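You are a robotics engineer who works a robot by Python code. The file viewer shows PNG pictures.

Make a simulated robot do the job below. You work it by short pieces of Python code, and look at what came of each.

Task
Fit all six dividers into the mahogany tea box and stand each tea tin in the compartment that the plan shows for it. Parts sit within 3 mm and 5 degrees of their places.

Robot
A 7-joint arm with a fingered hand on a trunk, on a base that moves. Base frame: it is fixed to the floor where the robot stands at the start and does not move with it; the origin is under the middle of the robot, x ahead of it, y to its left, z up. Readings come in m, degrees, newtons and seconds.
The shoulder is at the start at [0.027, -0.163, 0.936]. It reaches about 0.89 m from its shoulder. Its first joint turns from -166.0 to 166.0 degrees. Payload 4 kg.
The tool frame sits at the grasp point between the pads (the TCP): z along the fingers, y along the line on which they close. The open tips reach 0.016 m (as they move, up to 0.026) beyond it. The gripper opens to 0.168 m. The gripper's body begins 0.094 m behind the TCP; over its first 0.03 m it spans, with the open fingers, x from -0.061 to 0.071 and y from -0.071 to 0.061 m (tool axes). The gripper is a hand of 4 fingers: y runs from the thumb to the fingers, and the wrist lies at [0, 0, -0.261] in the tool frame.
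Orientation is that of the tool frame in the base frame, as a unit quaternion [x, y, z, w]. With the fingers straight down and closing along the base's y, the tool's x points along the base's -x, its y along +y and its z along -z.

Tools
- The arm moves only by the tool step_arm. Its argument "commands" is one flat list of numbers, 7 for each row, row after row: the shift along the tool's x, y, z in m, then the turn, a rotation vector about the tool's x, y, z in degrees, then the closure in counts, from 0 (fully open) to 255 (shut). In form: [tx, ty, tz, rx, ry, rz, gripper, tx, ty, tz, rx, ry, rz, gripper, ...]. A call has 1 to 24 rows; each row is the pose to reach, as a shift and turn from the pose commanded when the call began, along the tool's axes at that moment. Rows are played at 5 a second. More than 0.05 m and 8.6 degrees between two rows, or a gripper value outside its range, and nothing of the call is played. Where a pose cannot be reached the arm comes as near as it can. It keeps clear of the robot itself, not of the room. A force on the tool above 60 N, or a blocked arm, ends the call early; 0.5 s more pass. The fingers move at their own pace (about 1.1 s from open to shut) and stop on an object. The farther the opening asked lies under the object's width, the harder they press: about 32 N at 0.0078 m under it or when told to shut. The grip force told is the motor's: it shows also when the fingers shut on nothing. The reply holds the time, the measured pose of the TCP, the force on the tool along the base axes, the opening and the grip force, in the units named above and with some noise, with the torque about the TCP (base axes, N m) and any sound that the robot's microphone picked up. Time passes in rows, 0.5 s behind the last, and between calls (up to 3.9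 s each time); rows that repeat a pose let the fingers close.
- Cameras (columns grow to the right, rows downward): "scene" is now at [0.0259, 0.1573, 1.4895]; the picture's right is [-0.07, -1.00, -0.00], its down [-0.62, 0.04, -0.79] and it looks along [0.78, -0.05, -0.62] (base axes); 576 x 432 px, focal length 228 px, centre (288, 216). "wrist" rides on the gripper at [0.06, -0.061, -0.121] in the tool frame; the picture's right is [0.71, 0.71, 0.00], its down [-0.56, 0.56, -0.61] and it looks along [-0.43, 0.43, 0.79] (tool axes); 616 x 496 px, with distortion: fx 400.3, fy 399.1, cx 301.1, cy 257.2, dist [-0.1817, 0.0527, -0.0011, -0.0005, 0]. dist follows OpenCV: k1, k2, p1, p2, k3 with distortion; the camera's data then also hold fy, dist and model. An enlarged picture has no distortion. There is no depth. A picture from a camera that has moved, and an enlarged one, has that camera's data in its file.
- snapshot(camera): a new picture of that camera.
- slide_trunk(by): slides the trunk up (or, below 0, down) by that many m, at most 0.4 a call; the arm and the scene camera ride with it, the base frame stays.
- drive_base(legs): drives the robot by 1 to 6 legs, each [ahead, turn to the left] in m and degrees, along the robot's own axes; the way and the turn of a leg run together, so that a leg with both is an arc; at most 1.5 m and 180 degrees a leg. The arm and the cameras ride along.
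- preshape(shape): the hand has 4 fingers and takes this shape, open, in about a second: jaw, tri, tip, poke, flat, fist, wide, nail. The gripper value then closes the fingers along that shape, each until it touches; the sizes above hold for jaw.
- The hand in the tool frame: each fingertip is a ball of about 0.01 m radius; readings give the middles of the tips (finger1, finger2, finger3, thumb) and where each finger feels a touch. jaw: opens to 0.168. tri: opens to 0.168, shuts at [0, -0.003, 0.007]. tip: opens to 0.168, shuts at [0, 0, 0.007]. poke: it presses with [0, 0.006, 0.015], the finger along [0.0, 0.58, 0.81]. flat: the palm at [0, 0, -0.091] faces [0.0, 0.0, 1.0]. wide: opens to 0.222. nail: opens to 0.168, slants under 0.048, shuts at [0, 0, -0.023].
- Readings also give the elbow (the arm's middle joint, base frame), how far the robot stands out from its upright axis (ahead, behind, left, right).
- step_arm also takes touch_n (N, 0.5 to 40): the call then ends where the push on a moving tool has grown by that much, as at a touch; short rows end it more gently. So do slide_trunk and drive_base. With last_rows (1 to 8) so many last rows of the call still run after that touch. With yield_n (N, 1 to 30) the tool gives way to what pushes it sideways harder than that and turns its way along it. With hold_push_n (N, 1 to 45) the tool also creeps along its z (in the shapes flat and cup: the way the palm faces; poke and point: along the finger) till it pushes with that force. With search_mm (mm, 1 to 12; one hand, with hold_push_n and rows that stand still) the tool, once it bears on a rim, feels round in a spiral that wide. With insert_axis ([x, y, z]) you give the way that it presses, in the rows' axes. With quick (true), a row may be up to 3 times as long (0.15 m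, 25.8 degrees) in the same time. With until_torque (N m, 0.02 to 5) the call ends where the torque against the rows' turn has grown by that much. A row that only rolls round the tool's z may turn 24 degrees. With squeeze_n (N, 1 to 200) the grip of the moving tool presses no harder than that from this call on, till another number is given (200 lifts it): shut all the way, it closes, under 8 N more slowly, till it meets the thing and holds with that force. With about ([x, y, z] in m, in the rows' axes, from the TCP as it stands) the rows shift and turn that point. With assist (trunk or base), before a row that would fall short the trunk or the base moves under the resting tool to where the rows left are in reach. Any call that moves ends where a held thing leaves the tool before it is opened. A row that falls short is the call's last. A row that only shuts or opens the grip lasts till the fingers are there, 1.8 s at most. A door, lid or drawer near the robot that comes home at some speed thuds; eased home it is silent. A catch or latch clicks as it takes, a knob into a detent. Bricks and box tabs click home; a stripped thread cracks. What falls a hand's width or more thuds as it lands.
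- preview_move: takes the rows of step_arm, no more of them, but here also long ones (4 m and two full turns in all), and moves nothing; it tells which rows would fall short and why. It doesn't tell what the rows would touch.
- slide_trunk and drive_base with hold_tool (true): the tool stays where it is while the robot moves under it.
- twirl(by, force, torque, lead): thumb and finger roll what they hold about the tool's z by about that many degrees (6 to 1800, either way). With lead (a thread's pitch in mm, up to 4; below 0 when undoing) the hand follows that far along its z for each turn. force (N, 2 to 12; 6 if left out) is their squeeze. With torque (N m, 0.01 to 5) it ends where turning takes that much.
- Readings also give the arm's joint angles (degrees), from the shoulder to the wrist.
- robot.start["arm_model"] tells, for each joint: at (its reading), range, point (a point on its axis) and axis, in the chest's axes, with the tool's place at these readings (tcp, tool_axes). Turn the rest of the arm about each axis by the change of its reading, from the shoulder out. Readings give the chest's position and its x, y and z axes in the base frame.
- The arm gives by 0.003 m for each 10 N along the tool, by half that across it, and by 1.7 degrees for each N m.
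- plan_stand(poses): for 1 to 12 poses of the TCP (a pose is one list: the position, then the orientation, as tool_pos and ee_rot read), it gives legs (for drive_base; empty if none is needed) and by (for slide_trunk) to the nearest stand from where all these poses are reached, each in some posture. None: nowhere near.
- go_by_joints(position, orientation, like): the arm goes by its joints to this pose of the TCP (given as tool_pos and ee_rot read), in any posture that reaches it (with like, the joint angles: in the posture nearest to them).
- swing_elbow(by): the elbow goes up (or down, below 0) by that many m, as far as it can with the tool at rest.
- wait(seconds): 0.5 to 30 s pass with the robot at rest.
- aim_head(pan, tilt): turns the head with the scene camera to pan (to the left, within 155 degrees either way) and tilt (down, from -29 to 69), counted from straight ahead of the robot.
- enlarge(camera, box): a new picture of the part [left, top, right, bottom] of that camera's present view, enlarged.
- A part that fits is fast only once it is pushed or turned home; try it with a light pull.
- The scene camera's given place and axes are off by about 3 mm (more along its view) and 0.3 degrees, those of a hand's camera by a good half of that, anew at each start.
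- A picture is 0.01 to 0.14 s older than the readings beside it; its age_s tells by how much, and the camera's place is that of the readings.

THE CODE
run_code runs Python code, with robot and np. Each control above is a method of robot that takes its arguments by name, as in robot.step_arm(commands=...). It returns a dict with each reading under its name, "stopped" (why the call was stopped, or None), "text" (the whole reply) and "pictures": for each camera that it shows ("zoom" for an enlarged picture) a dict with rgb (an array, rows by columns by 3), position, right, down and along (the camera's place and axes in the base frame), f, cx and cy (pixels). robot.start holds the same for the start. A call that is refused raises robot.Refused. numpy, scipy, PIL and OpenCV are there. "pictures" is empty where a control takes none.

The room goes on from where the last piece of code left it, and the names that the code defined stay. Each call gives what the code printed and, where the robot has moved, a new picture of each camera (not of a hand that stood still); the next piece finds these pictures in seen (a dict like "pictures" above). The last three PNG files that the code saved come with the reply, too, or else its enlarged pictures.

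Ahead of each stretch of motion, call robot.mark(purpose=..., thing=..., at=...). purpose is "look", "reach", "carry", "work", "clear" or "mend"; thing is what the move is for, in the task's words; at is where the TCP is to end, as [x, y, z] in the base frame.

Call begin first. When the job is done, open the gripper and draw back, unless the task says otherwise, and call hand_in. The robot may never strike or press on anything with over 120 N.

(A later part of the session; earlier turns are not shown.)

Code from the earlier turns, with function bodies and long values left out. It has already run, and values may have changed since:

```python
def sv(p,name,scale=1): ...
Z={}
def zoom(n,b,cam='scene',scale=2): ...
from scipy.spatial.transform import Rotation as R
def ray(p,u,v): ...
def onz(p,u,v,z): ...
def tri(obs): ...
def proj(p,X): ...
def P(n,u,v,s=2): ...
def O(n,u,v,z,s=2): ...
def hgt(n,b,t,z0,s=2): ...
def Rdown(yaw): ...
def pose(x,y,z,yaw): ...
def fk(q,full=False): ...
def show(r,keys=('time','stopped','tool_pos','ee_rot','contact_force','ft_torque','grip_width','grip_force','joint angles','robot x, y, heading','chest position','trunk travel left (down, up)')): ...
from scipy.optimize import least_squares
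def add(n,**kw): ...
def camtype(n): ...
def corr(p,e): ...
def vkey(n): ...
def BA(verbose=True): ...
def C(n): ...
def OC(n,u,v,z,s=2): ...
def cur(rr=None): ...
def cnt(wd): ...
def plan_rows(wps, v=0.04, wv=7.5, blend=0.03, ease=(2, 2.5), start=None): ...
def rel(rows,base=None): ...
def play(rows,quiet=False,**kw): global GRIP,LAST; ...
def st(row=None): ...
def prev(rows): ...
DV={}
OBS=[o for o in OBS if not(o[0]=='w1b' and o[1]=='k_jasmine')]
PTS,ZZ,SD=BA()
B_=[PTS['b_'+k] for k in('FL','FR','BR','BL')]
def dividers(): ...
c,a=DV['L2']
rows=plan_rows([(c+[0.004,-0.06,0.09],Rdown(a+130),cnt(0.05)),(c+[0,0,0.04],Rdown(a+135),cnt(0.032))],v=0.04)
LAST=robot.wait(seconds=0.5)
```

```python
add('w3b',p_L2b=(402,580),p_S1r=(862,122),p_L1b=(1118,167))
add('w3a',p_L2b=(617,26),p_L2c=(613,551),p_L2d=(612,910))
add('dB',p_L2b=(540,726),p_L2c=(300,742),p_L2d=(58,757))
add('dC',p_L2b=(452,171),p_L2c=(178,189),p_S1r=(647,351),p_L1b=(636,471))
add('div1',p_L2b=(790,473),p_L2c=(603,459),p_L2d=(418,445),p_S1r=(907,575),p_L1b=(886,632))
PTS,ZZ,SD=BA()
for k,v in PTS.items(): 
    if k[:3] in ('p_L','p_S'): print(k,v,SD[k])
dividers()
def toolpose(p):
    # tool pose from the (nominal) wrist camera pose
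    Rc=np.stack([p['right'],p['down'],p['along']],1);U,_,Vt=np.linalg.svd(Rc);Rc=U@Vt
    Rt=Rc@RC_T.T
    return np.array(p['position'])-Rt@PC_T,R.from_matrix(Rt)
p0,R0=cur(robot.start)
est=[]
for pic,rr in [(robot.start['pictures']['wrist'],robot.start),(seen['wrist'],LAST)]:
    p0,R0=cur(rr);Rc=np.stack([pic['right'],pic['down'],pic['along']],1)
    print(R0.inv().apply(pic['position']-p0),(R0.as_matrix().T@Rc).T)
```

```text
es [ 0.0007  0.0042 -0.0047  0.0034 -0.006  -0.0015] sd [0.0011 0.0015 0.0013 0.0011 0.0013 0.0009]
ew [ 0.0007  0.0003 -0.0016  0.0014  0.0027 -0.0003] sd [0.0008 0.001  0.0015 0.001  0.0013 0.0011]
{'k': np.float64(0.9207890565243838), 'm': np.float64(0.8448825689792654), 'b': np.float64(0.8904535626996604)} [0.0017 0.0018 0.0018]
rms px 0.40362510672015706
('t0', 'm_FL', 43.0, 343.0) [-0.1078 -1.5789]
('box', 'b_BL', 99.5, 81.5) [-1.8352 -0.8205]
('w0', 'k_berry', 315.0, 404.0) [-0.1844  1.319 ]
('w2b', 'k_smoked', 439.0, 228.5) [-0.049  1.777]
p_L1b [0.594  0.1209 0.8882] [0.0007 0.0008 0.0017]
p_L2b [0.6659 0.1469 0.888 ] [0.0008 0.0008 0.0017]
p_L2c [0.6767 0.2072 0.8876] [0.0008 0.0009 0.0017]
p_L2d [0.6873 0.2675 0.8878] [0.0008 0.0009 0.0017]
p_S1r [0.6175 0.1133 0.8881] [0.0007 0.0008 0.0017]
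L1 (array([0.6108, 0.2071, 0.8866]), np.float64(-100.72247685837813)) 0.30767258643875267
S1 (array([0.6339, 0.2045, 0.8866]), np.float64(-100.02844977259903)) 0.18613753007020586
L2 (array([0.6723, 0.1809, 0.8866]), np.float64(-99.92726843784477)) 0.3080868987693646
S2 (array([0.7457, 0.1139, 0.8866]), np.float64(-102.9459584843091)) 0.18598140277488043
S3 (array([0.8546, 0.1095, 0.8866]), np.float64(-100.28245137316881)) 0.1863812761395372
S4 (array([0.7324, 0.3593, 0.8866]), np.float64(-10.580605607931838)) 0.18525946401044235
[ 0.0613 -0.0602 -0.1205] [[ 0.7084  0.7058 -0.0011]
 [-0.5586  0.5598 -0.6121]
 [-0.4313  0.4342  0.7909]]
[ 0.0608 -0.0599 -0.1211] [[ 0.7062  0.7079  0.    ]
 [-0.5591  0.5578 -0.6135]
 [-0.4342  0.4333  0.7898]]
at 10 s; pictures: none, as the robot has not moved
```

```python
PC_T=np.array([0.0605,-0.0605,-0.121]);s_,c_=0.6131,0.7900
RC_T=np.array([[0.70711,0.70711,0],[-c_*0.70711,c_*0.70711,-s_],[-s_*0.70711,s_*0.70711,c_]]).T
print(toolpose(seen['wrist'])[0],toolpose(seen['wrist'])[1].as_euler('xyz',degrees=True))
tg=np.array([0.6722,0.1807,0.886]);Rg=Rdown(34.95)
rows=plan_rows([(tg,Rg,cnt(0.032))],v=0.015)
rows+=[(tg,Rg,255)]*3
play(rows,squeeze_n=20)
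zoom('w4a',[170,110,430,340],cam='wrist');zoom('s4',[205,270,301,358])
```

```text
[0.6725 0.1815 0.9281] [ 179.9079    0.1617 -144.7917]
t=12.8 stop=None p=[0.6715 0.1808 0.8854] F=[0.0, 0.7, -0.1] T=[0.0, -0.02, 0.03] w=0.0106 gf=20.2 q=[6.4, -65.5, 11.8, 131.4, 0.1, 36.6, -76.4] chest z=1.1058 err mm=[-0.7  0.1 -0.6] deg=[ 0.1437 -0.0749  0.3254]
    mean force: [0.05, 0.09, 0.02] | fingertips: [[0.0131, -0.0004, 0.0053], [0.0003, 0.0125, 0.0051], [-0.0124, 0.0003, 0.0047], [0.0006, -0.0109, 0.005]] | touch: [[0.0089, -0.004, 0.0051], [-0.0038, 0.0075, 0.0053], [-0.008, 0.0045, 0.0049], [0.0037, -0.007, 0.005]] | joints allow a turn about the tool's z of: [270.0, -90.0]
at 13 s; pictures: scene, wrist, w4a.png, s4.png
```

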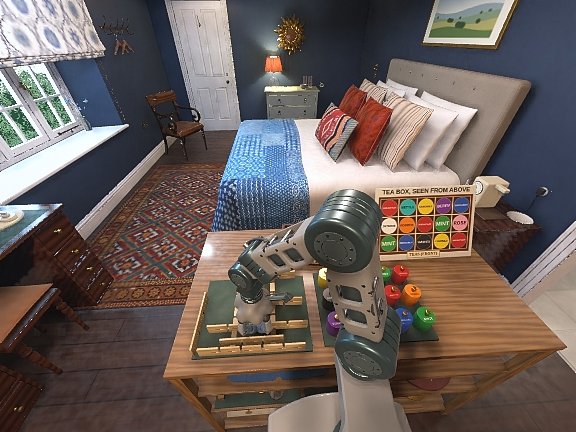

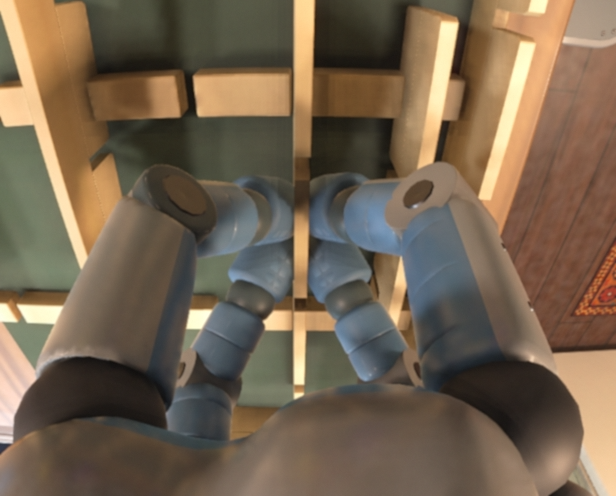

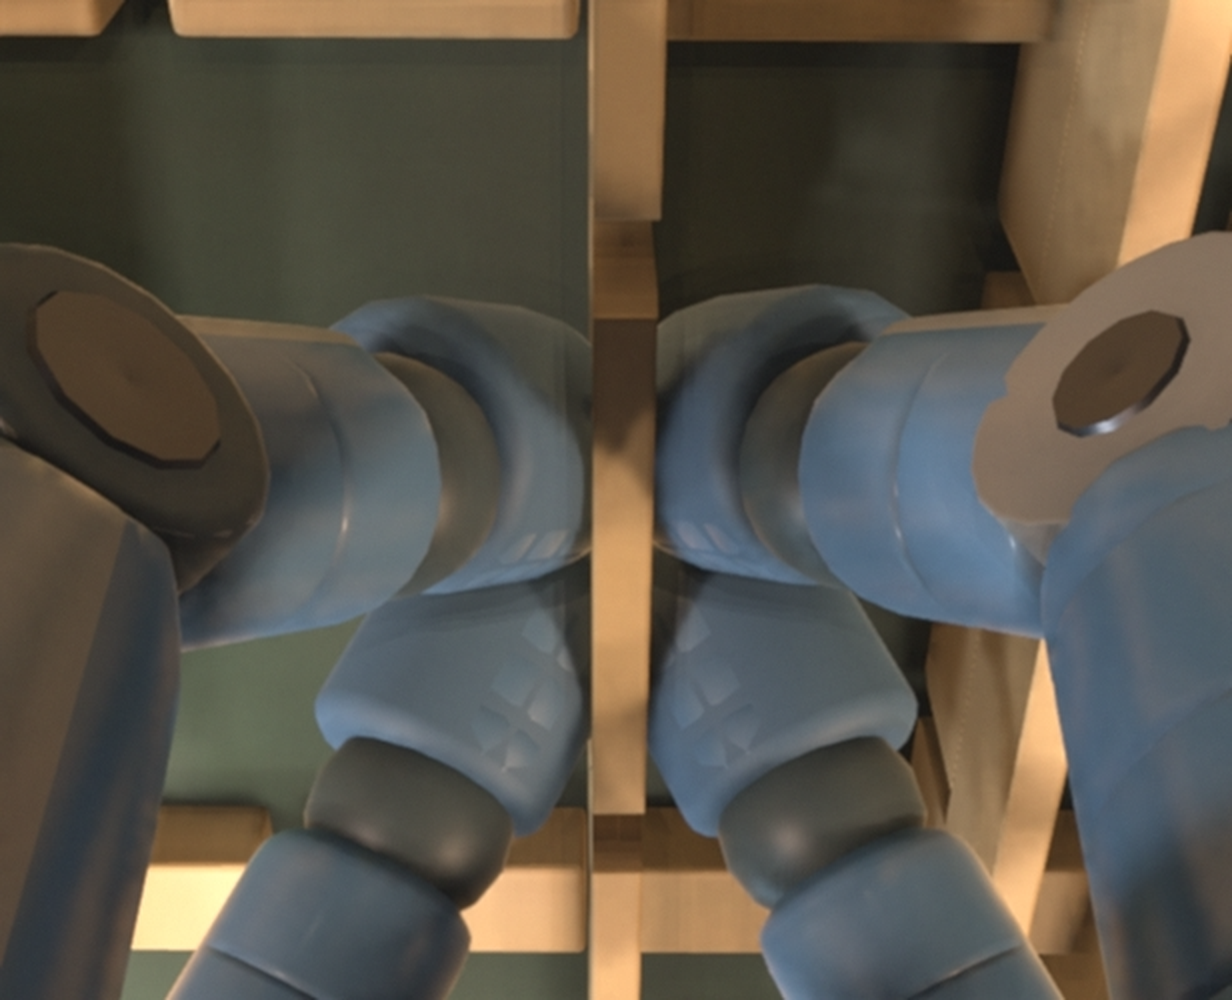

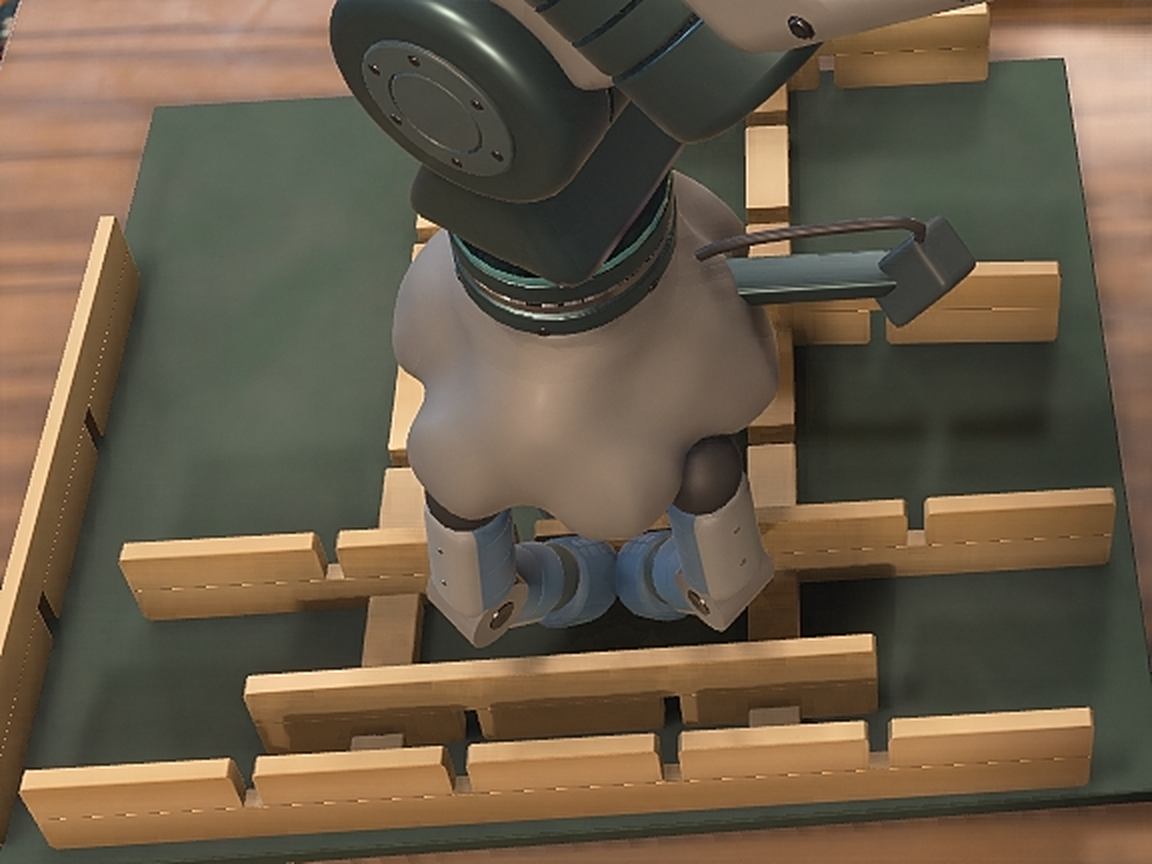

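```python
def boxpose():
    global BC,BYAW,EX,EY
    B_=[PTS['b_'+k] for k in('FL','FR','BR','BL')];BC=sum(B_)/4
    d=(B_[0]-B_[1])+(B_[3]-B_[2]);e=(B_[3]-B_[0])+(B_[2]-B_[1])
    BYAW=(np.degrees(np.arctan2(d[1],d[0]))-90)*0.72+np.degrees(np.arctan2(e[1],e[0]))*0.28
    EX=np.array([np.cos(np.radians(BYAW)),np.sin(np.radians(BYAW)),0]);EY=np.array([-EX[1],EX[0],0]);print(BC,BYAW)
boxpose()
def bx(a,b,z): return np.r_[(BC+a*EX+b*EY)[:2],z]
def tobox(X): X=np.asarray(X);return np.array([(X-BC)@EX,(X-BC)@EY,X[2]])
p0,R0=cur();GP=toolpose(seen['wrist']);print(GP[0])
tg=bx(0.0305,0,0.941);Rb=Rdown(BYAW+45)
robot.mark(purpose='carry',thing='long divider',at=list(bx(0.0305,0,0.888)))
rows=plan_rows([(p0+[0,0,0.03],R0,255,0.015),(p0+[0,0,0.085],R0,255,0.03),(bx(-0.09,0.08,0.975),Rb,255),(bx(0.02,0.005,0.955),Rb,255,0.03),(tg,Rb,255,0.015)],v=0.04,blend=0.02)
rows+=[rows[-1]]
prev(rows);play(rows)
zoom('w5a',[170,110,430,340],cam='wrist');zoom('s5',[270,200,366,272])
```

```text
[ 0.9723 -0.123   0.8904] -16.427272030186366
[0.6721 0.1802 0.8861]
20 rows: every row is in reach
fingertips at the last pose, as now bent (base frame): [[0.99, -0.14, 0.938], [0.995, -0.123, 0.938], [1.012, -0.128, 0.938], [1.006, -0.143, 0.938]]
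t=17.2 stop=None p=[ 1.0002 -0.1324  0.942 ] F=[0.2, 0.1, -1.0] T=[-0.01, -0.02, 0.02] w=0.0106 gf=19.8 q=[11.3, -12.6, 57.9, 41.5, -0.1, 80.5, -127.3] chest z=1.1058 err mm=[-1.3444 -0.8202  1.    ] deg=[-0.111  -0.0283 -0.2224]
    fingertips: [[0.0131, -0.0004, 0.0053], [0.0003, 0.0125, 0.0051], [-0.0124, 0.0003, 0.0047], [0.0006, -0.0109, 0.005]] | touch: [[0.0075, -0.0035, 0.0046], [-0.0039, 0.0077, 0.006], [-0.0084, 0.0041, 0.0045], [0.0023, -0.0068, 0.0051]] | joints allow a turn about the tool's z of: [340.0, -80.0]
at 17 s; pictures: scene, wrist, w5a.png, s5.png
```

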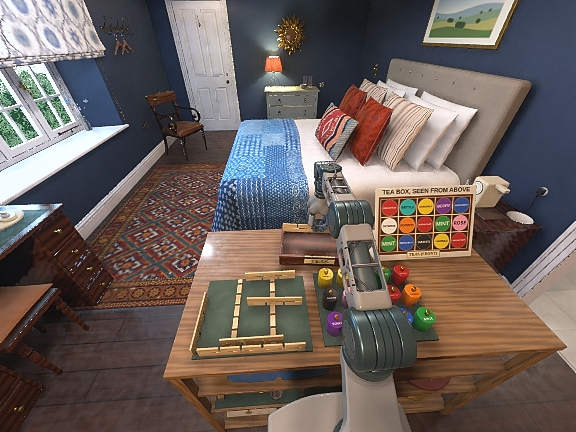

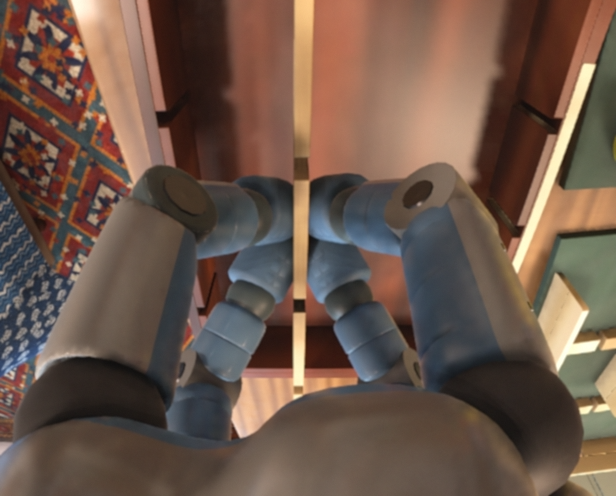

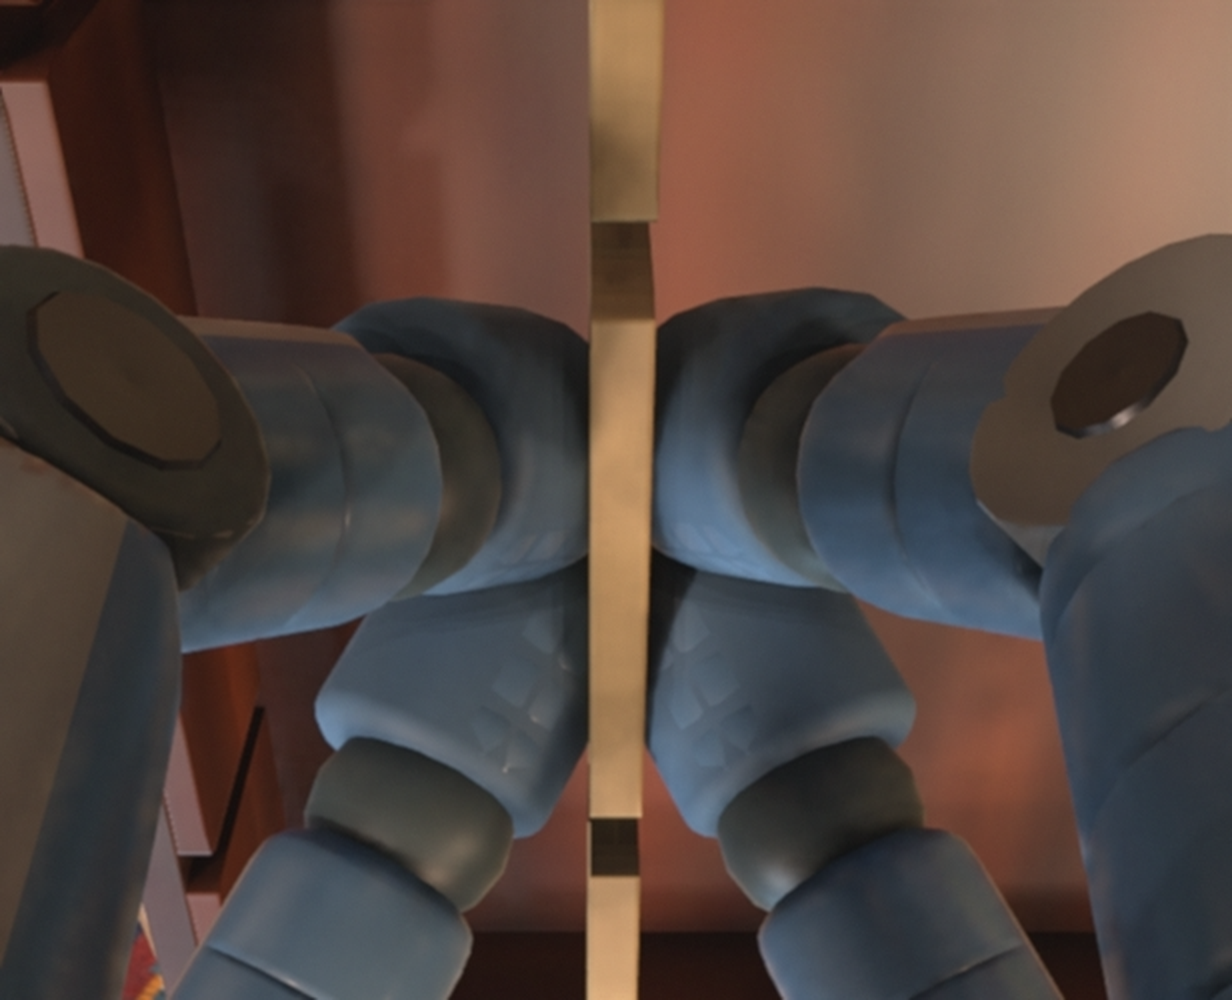

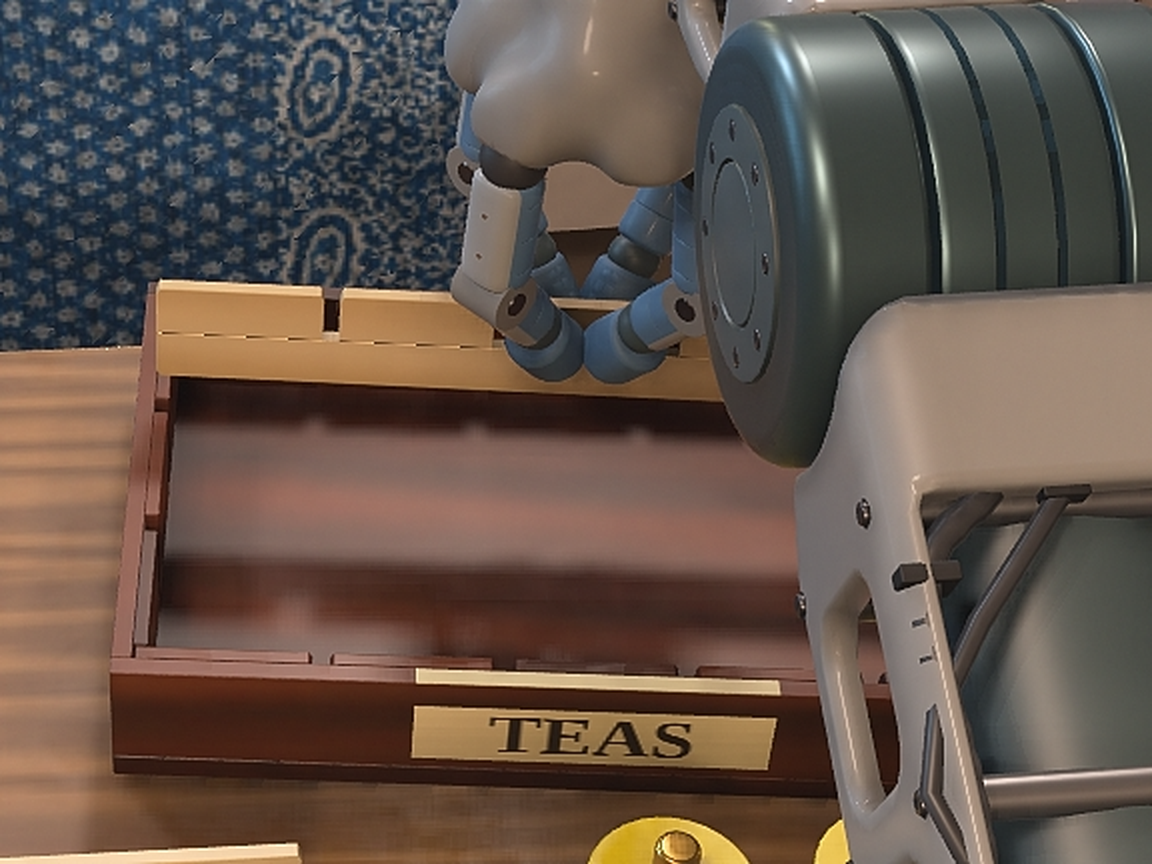

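```python
zoom('w5b',[100,0,340,190],cam='wrist');zoom('w5c',[430,20,616,290],cam='wrist');zoom('w5d',[210,280,390,420],cam='wrist')
print(toolpose(Z['w5b'])[0],toolpose(Z['w5b'])[1].as_euler('xyz',degrees=True))
```

```text
[ 1.0001 -0.1325  0.9422] [ 179.9987    0.2762 -151.5597]
at 17 s; pictures: w5b.png, w5c.png, w5d.png
```

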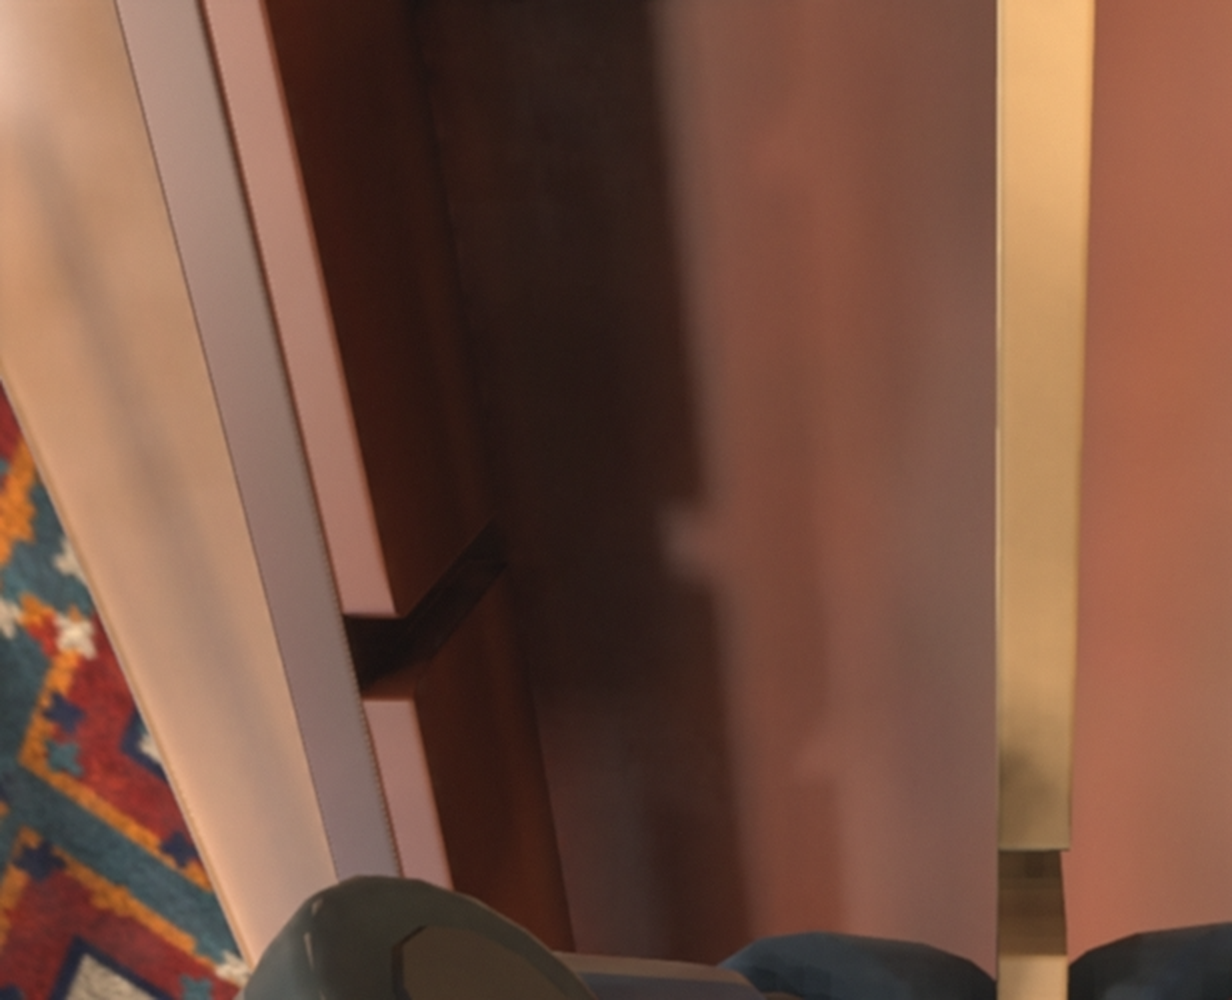

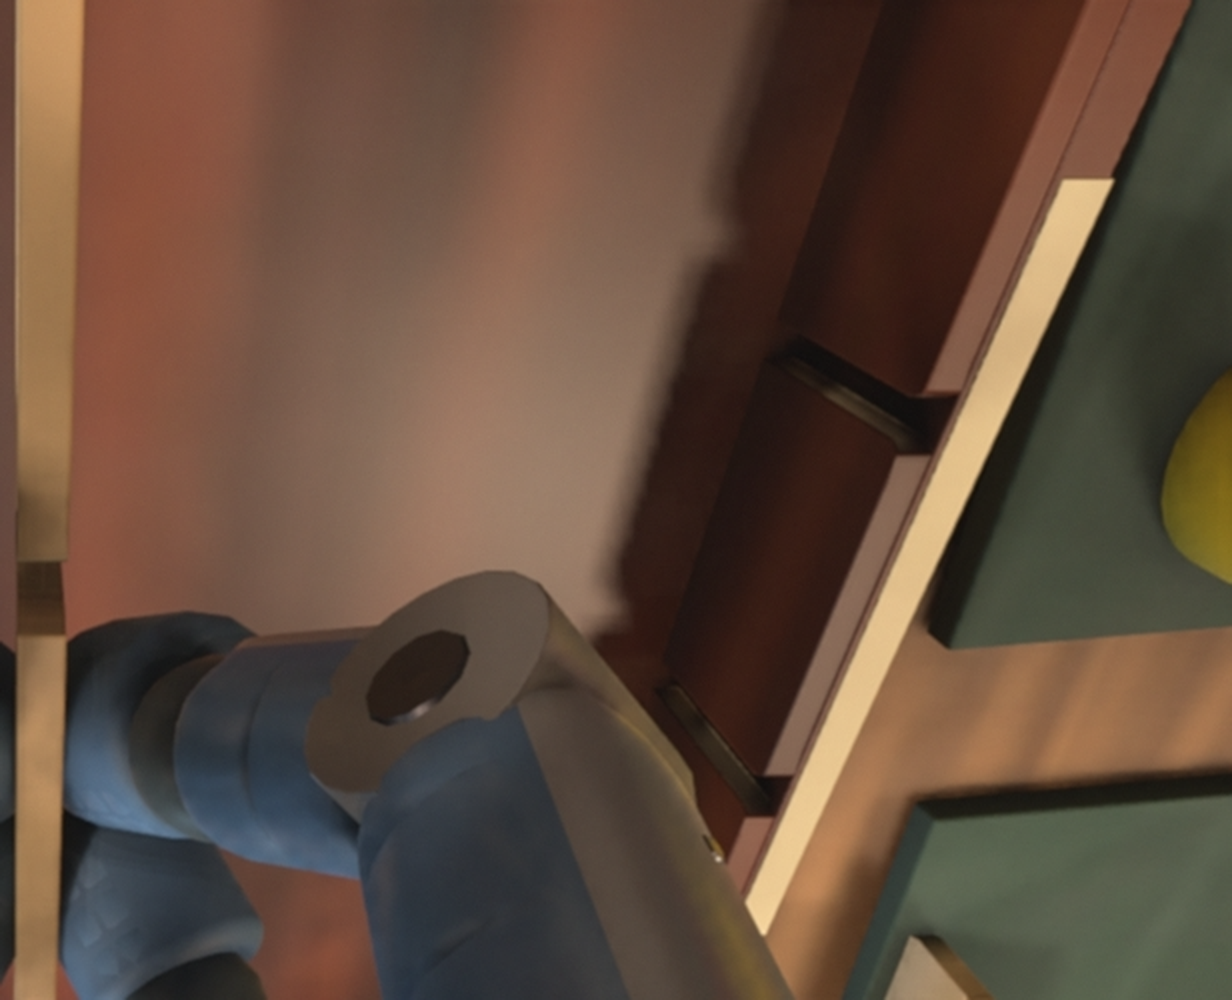

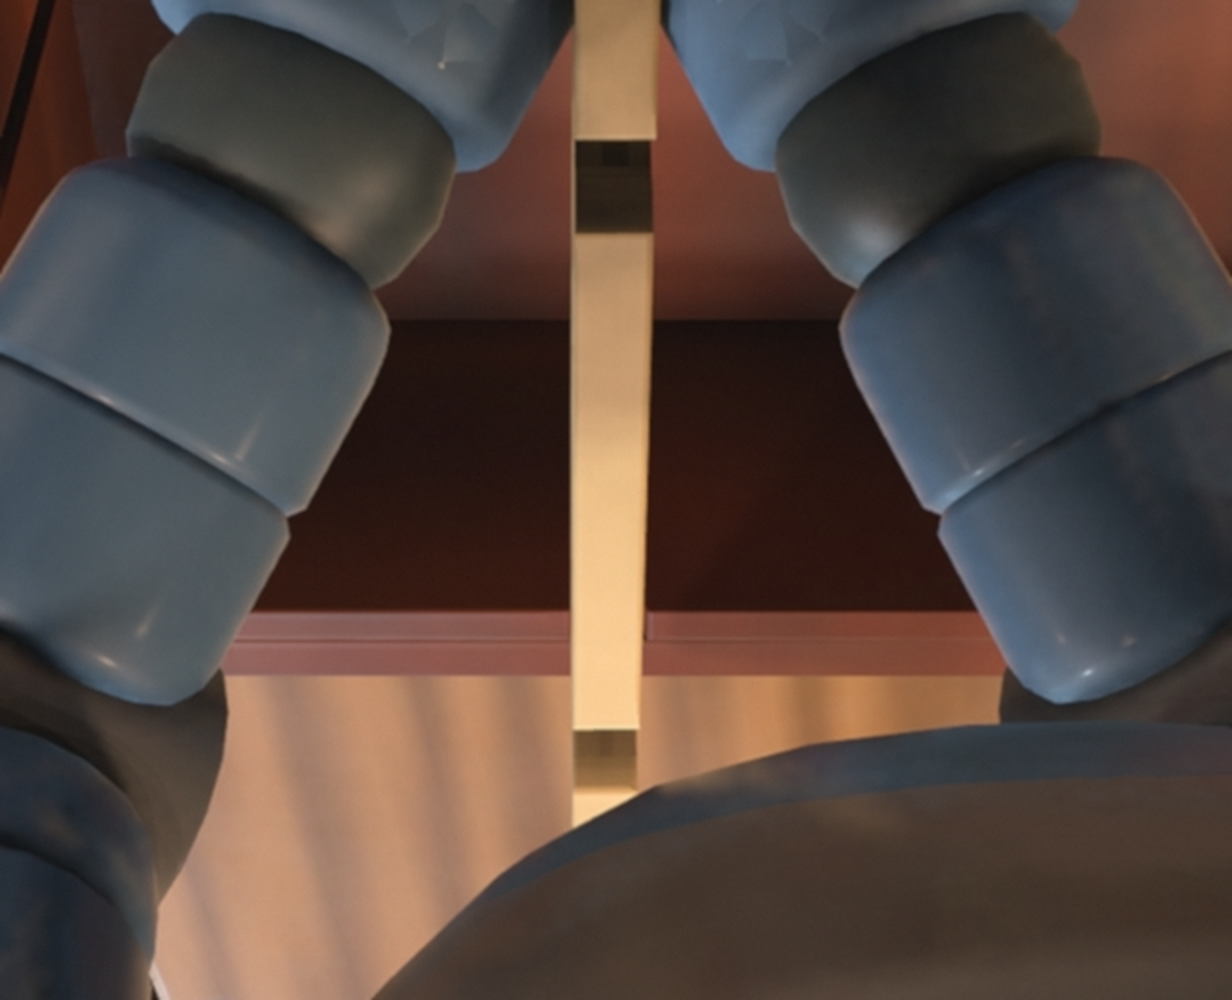

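```python
zb=BC[2]
def bb(n,pts,z,lab=''):
    out=[tobox(OC(n,u,v,z)) for u,v in pts];print(lab,n,' '.join(f'({o[0]*1000:.1f},{o[1]*1000:.1f})' for o in out));return np.array(out)
bb('w5b',[(117,0),(335,880)],zb,'back outer');bb('w5b',[(197,0),(398,870)],zb,'back inner');bb('w5b',[(262,0),(394,615),(415,700),(452,885)],zb,'back liner')
bb('w5c',[(1190,0),(1114,179),(1062,180),(765,936),(746,907)],zb,'strip');bb('w5c',[(1084,0),(926,391),(895,456),(766,775),(745,818)],zb,'front liner')
bb('w5d',[(240,612),(970,612),(647,612),(647,641),(230,676),(1000,676)],zb,'left wall')
bb('w5a',[(47,82),(211,855),(222,895)],zb,'back liner')
bb('bx',[(317,207),(338,207),(474,211),(496,211),(634,215),(656,215),(794,220),(816,220)],zb,'back grooves')
bb('bx',[(309,559),(333,561),(492,566),(515,567),(676,573),(698,574),(860,578),(882,580)],zb,'front grooves')
bb('w2d',[(503,682),(540,665),(767,549),(805,529)],zb,'left grooves')
ztop=0.9422+(0.8878-0.8861)
bb('w5b',[(997,0),(1095,0),(998,850),(1070,850)],ztop,'divider');bb('w5a',[(591,319),(654,319),(589,817),(642,817),(588,876),(639,876)],ztop,'divider');bb('w5d',[(575,139),(656,139),(572,729),(639,729),(573,792)],ztop,'divider')
bb('s5',[(158,284),(323,289),(342,291)],ztop,'scene div');bb('s5',[(158,374),(700,399)],ztop-0.043,'scene div bottom')
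```

```text
back outer w5b (99.9,-82.1) (100.4,-8.3)
back inner w5b (93.6,-82.1) (93.6,-9.4)
back liner w5b (88.5,-82.1) (88.5,-35.1) (88.2,-27.0) (88.4,-7.7)
strip w5c (-101.2,-78.5) (-101.9,-60.7) (-95.7,-60.6) (-101.9,59.7) (-96.2,53.0)
front liner w5c (-89.3,-78.5) (-89.9,-35.6) (-89.4,-26.9) (-90.0,25.3) (-89.5,33.8)
left wall w5d (69.7,149.4) (-8.9,149.3) (25.9,149.4) (25.9,154.5) (71.9,160.9) (-13.1,160.8)
back liner w5a (88.3,-26.9) (88.4,86.8) (88.0,95.2)
back grooves bx (92.3,96.2) (92.6,88.1) (92.5,35.5) (92.9,27.0) (92.9,-26.2) (93.3,-34.6) (92.6,-87.5) (93.0,-96.0)
front grooves bx (-90.0,95.6) (-90.5,87.6) (-90.3,34.4) (-90.4,26.7) (-90.7,-26.8) (-90.8,-34.1) (-90.2,-87.7) (-90.7,-94.9)
left grooves w2d (35.5,151.0) (26.9,151.4) (-26.1,151.2) (-34.6,151.0)
divider w5b (30.1,-83.9) (24.7,-83.9) (30.6,-35.1) (25.4,-35.1)
divider w5a (30.6,-26.8) (25.6,-26.8) (31.4,27.7) (26.2,27.7) (31.6,36.0) (26.4,36.0)
divider w5d (31.4,27.7) (26.2,27.7) (32.3,91.3) (27.1,91.3) (32.4,99.9)
scene div s5 (36.5,153.4) (36.3,93.9) (35.5,87.1)
scene div bottom s5 (36.0,154.0) (31.1,-44.9)
at 17 s; pictures: none, as the robot has not moved
```

```python
def fitdiv(obs,x0,prior=None):
    # obs: (pic, local point (across, along, up from top), u, v); pose in box frame: a,b,ztop,yaw,pitch,roll
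    def world(x,L):
        Rm=R.from_euler('zxy',[x[3],x[4],x[5]],degrees=True).apply(np.array(L,float))
        return bx(x[0]+Rm[0],x[1]+Rm[1],x[2]+Rm[2])
    def res(x):
        o=[]
        for n,L,u,v in obs:
            o+=list((proj(C(n),world(x,L))[0]-[u/2,v/2])/(0.7 if camtype(n)=='w' else 1.5))
        o+=[x[4]/1.0,x[5]/0.5]
        return np.array(o)
    s=least_squares(res,x0,x_scale=[.001,.001,.001,.1,.1,.1]);print('a,b,z mm',s.x[:3]*1000,'yaw,pitch,roll',s.x[3:],'res',np.round(s.fun,1));return s.x
h=0.0025;e=0.0041
obs=[('w5b',(h,-0.0305-e,0),998,850),('w5b',(-h,-0.0305-e,0),1070,850),('w5a',(h,-0.0305+e,0),591,319),('w5a',(-h,-0.0305+e,0),654,319),
('w5a',(h,0.0305-e,0),589,817),('w5a',(-h,0.0305-e,0),642,817),('w5a',(h,0.0305+e,0),588,876),('w5a',(-h,0.0305+e,0),639,876),('w5d',(h,0.0915-e,0),572,729),('w5d',(-h,0.0915-e,0),639,729),('w5d',(h,0.0915+e,0),573,792)]
x=fitdiv(obs,[0.03,0,0.947,0,0,0])
x=fitdiv(obs+[('s5',(0,0.0915+e,0),323,289),('s5',(0,0.0915-e,0),342,291),('s5',(0,0.153,0),158,284)],[0.03,0,0.947,0,0,0])
print(tobox(toolpose(Z['w5b'])[0])*1000)
bb('w2d',[(775,362),(796,348),(526,495),(545,485)],0.8465,'groove bottoms')
bb('w5d',[(400,321),(830,321)],0.8465,'floor edge');bb('w5d',[(400,321),(830,321)],0.8475,'floor edge')
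```

```text
a,b,z mm [ 28.4785  -1.3221 946.1829] yaw,pitch,roll [-0.779   0.7982 -0.1258] res [ 0.1 -0.7 -0.2 -0.1 -0.3  0.2  0.4  0.7  0.2 -0.6 -0.9 -0.2  0.8  0.3  0.   0.6  0.5 -0.2 -0.2  0.1 -0.3 -0.1  0.8 -0.3]
a,b,z mm [ 28.4794  -1.2623 946.0865] yaw,pitch,roll [-0.7825  0.844  -0.1154] res [ 0.2 -0.7 -0.2 -0.  -0.3  0.2  0.4  0.8  0.2 -0.6 -0.9 -0.3  0.8  0.2 -0.   0.5  0.5 -0.1 -0.3  0.2 -0.4  0.1 -0.4  1.4  1.   1.1  1.2  0.4  0.8 -0.2]
[ 29.3742  -1.3005 942.195 ]
groove bottoms w2d (-25.8,153.9) (-31.3,153.3) (36.2,153.7) (31.3,153.8)
floor edge w5d (55.6,151.8) (3.4,151.8)
floor edge w5d (55.5,150.7) (3.5,150.7)
at 17 s; pictures: none, as the robot has not moved
```

```python
# divider pose in the tool frame, for reuse
def boxR(): return R.from_euler('z',BYAW,degrees=True)
def inhand(x,pic):
    pt,Rt=toolpose(pic);Rd=boxR()*R.from_euler('zxy',x[3:6],degrees=True)
    return Rt.inv().apply(bx(*x[:3])-pt),Rt.inv()*Rd
def toolfor(H,a,b,z,yaw=0):
    Rd=boxR()*R.from_euler('z',yaw,degrees=True);Rt=Rd*H[1].inv();return bx(a,b,z)-Rt.apply(H[0]),Rt
def where(H,pic):
    pt,Rt=toolpose(pic);X=tobox(pt+Rt.apply(H[0]));print('part a,b,z',X*1000,'yaw,pitch,roll',(boxR().inv()*Rt*H[1]).as_euler('zxy',degrees=True))
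H=inhand(x,Z['w5b']);print(H[0],H[1].as_euler('xyz',degrees=True))
def cur(rr=None):
    rr=rr or LAST
    if 'wrist' in rr.get('pictures',{}): return toolpose(rr['pictures']['wrist'])
    return np.array(rr['tool_pos'],float),R.from_quat(rr['ee_rot'])
print(LAST['pictures'].keys(),cur()[0])
pt,Rt=toolfor(H,0.0298,-0.0008,0.8905+0.042+0.0025)
rows=plan_rows([(pt,Rt,255)],v=0.008);rows+=[rows[-1]]
play(rows);where(H,LAST['pictures']['wrist'])
zoom('w6d',[210,280,390,420],cam='wrist');zoom('s6',[274,212,338,260])
```

```text
[ 0.0006  0.0007 -0.0039] [-179.353    -0.0882 -134.3501]
dict_keys([]) [ 1.0002 -0.1324  0.942 ]
t=18.9 stop=None p=[ 1.0019 -0.1338  0.9324] F=[0.6, 0.2, -0.5] T=[0.02, 0.01, 0.0] w=0.0106 gf=19.9 q=[11.2, -13.1, 59.0, 41.5, 2.4, 79.5, -129.6] chest z=1.1058 err mm=[ 0.4249 -1.3197  1.2923] deg=[ 0.2545  0.0347 -0.3725]
    fingertips: [[0.0131, -0.0004, 0.0053], [0.0003, 0.0125, 0.0051], [-0.0124, 0.0003, 0.0047], [0.0006, -0.0109, 0.005]] | touch: [[0.0084, -0.0037, 0.0055], [-0.0046, 0.0079, 0.0045], [-0.0091, 0.0038, 0.0047], [0.0035, -0.0073, 0.0049]] | joints allow a turn about the tool's z of: [340.0, -40.0]
Traceback (most recent call last):
  File "code29", line 19, in <module>
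    play(rows);where(H,LAST['pictures']['wrist'])
                       ~~~~~~~~~~~~~~~~^^^^^^^^^
KeyError: 'wrist'
at 19 s; pictures: scene, wrist
```

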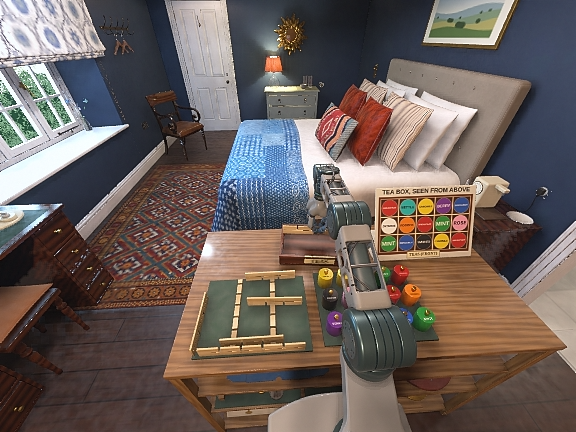

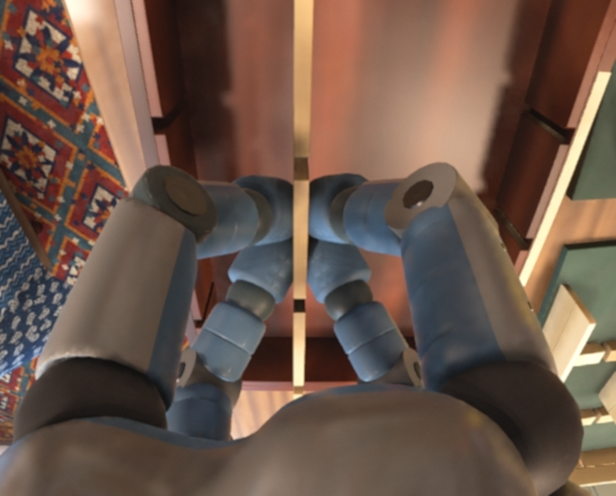

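```python
def snap(cam='wrist'): return robot.snapshot(camera=cam)['pictures'][cam]
def cur(rr=None):
    return np.array(LAST['tool_pos'],float),R.from_quat(LAST['ee_rot'])
W=snap();where(H,W);print(toolpose(W)[0],cur()[0],(toolpose(W)[1]*cur()[1].inv()).as_rotvec(degrees=True))
zoom('w6b',[100,0,340,190],cam='wrist');zoom('w6c',[430,20,616,290],cam='wrist');zoom('w6d',[210,280,390,420],cam='wrist')
```

```text
part a,b,z [ 29.6716  -1.1462 936.8218] yaw,pitch,roll [-0.3613  0.398   0.0224]
[ 1.0013 -0.1328  0.9329] [ 1.0019 -0.1338  0.9324] [ 0.1334 -0.125   0.0108]
at 19 s; pictures: w6b.png, w6c.png, w6d.png
```

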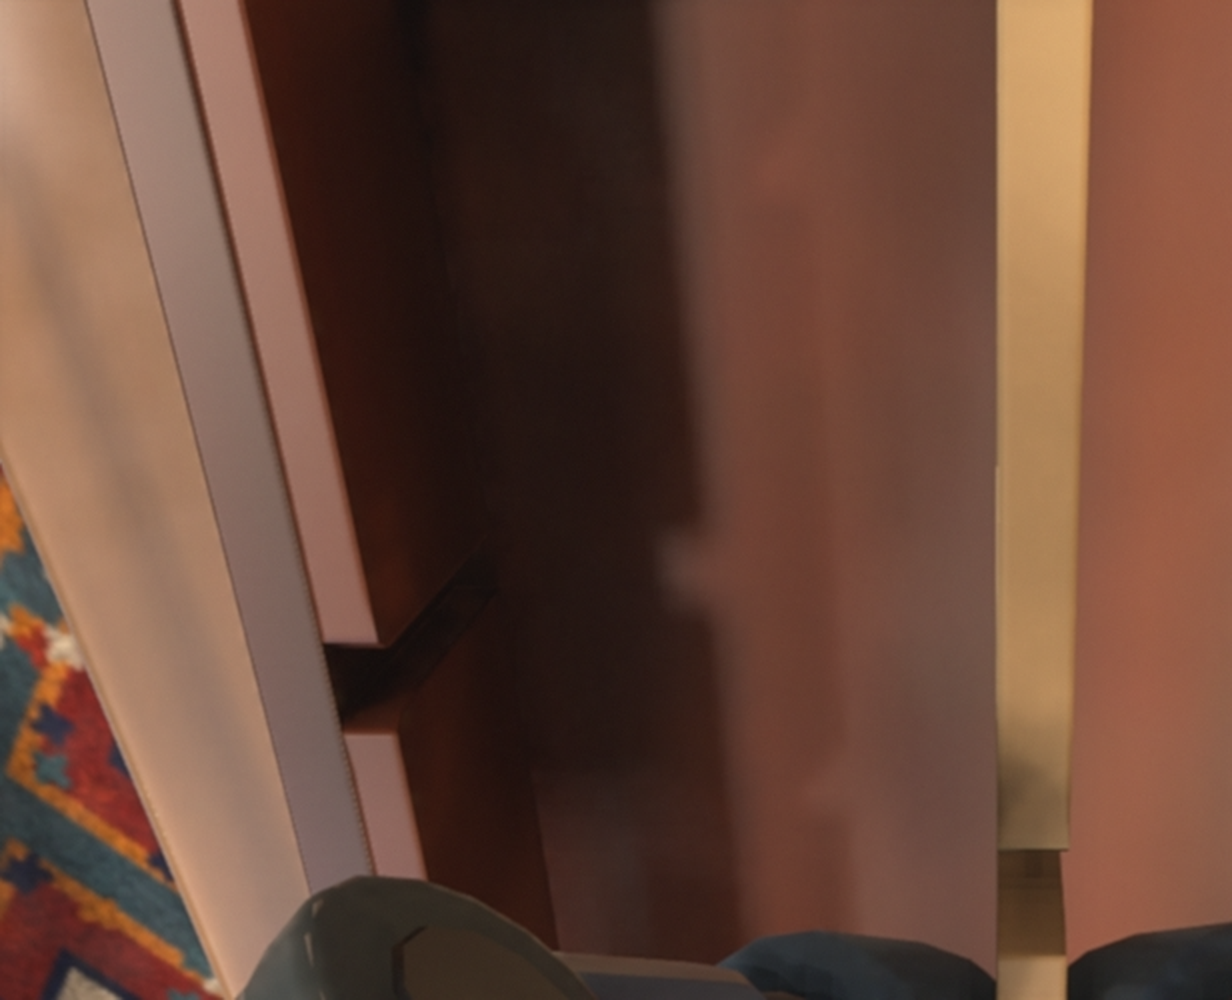

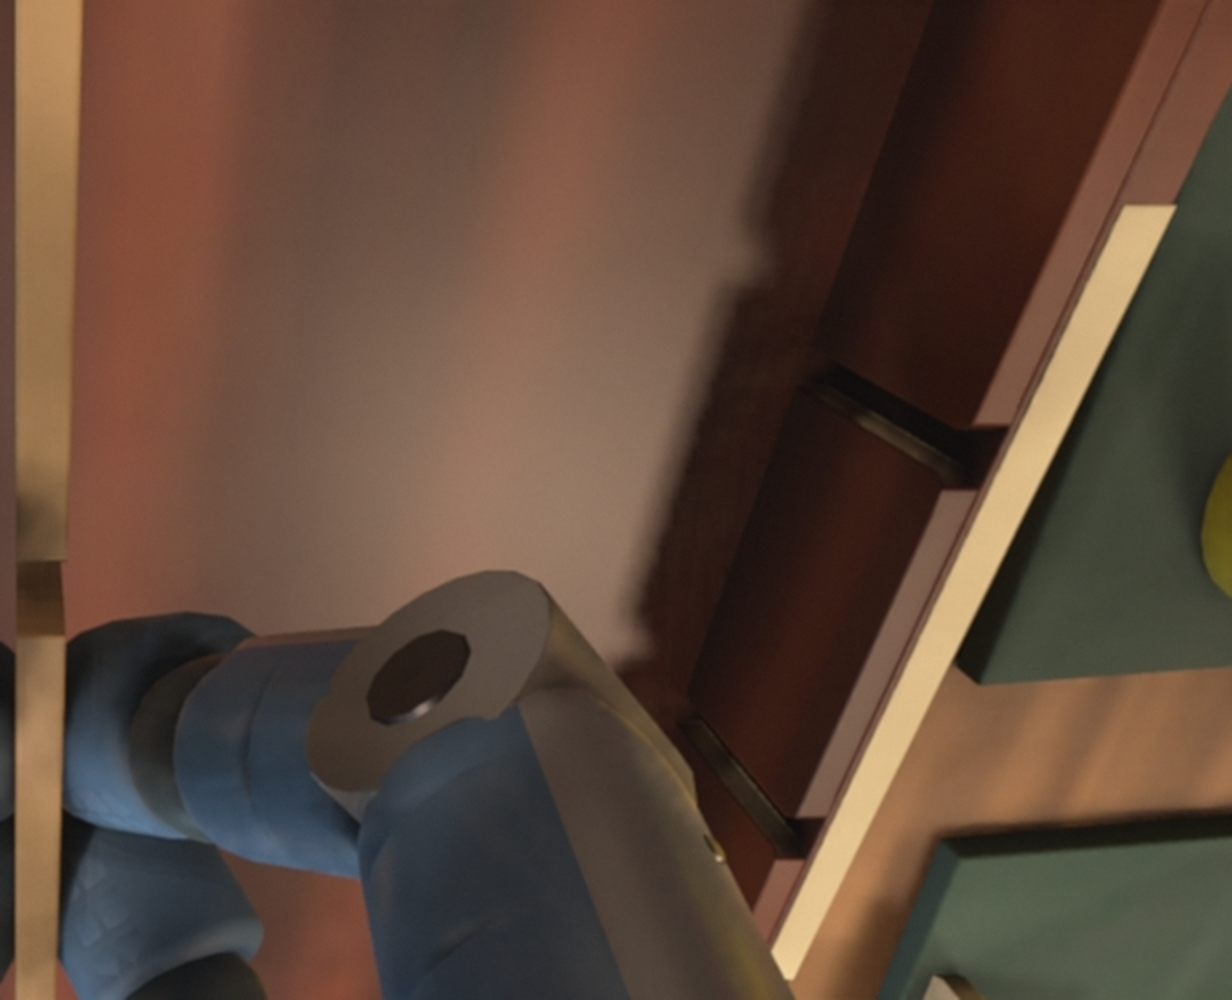

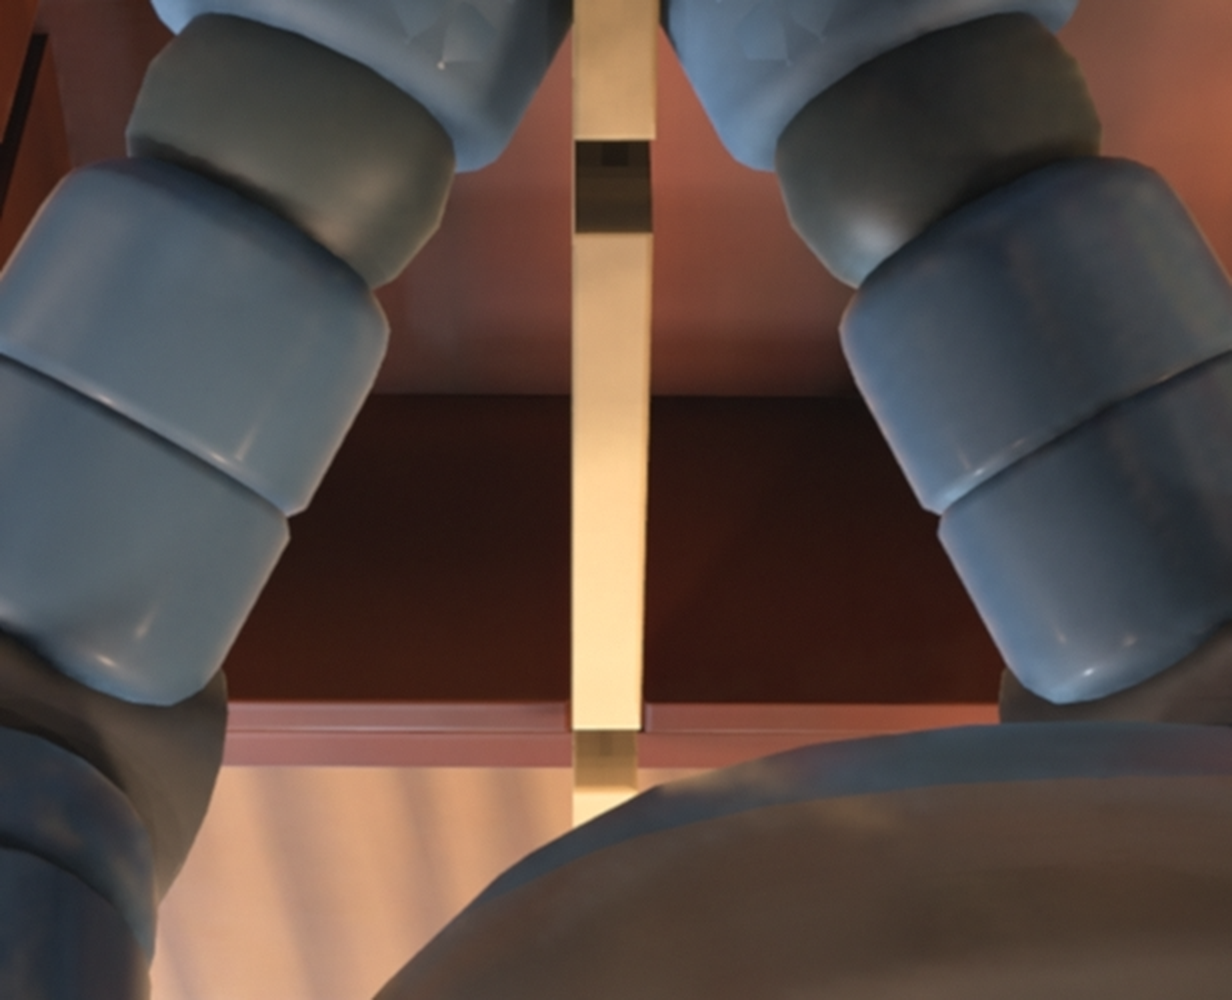

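```python
bb('w6b',[(175,0),(376,870)],zb,'back inner');bb('w6b',[(243,0),(378,643),(399,734),(428,880)],zb,'back liner')
bb('w6c',[(1176,206),(1124,206),(792,980)],zb,'strip');bb('w6c',[(1161,0),(975,423),(944,490),(798,817),(777,860)],zb,'front liner')
bb('w6d',[(240,702),(566,704),(648,704),(990,706)],zb,'left wall')
def cur(rr=None): return toolpose(snap())
p0,R0=cur()
pt,Rt=toolfor(H,0.0298,-0.0008,0.8905+0.042+0.002);pe,_=toolfor(H,0.0298,-0.0008,0.8905-0.002)
rows=[(pt,Rt,255)]+[(pt+(pe-pt)*k,Rt,255) for k in np.linspace(0,1,11)[1:]]
play(rows,touch_n=7)
W=snap();where(H,W)
zoom('s7',[274,212,338,260])
```

```text
back inner w6b (93.6,-82.2) (93.5,-13.4)
back liner w6b (88.6,-82.2) (88.6,-35.2) (88.4,-26.9) (88.6,-12.4)
strip w6c (-102.7,-60.4) (-96.7,-60.4) (-102.4,60.5)
front liner w6c (-90.2,-80.1) (-90.7,-35.4) (-90.5,-26.6) (-90.7,26.1) (-90.4,34.5)
left wall w6d (68.6,150.5) (34.4,150.6) (25.8,150.6) (-10.1,150.7)
t=21.1 stop=stopped in row 8: the force on the tool changed by as much as was asked; the commanded pose now lies on the row's line, as far along as the tool got p=[ 1.0022 -0.1325  0.9074] F=[0.0, -0.2, 1.3] T=[-0.22, 0.05, -0.05] w=0.0109 gf=20.1 q=[11.4, -14.7, 60.3, 44.2, 7.1, 75.4, -133.2] chest z=1.1058 err mm=[ 0.7294 -0.0495 22.8108] deg=[-0.9214  0.0891  0.1857]
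    fingertips: [[0.0122, 0.0005, 0.0047], [0.0003, 0.0125, 0.0051], [-0.0124, 0.0003, 0.0047], [0.0006, -0.0109, 0.005]] | touch: [[0.0082, -0.0036, 0.005], [-0.0039, 0.0086, 0.0046], [-0.0095, 0.0038, 0.005], [0.0035, -0.0065, 0.0047]] | joints allow a turn about the tool's z of: [340.0, -40.0] | stopped in row 8: the force on the tool changed by as much as was asked; the commanded pose now lies on the row's line, as far along as the tool got
part a,b,z [ 30.5013  -0.5824 911.3062] yaw,pitch,roll [ 0.1871 -0.9087 -0.1766]
at 21 s; pictures: scene, wrist, s7.png
```

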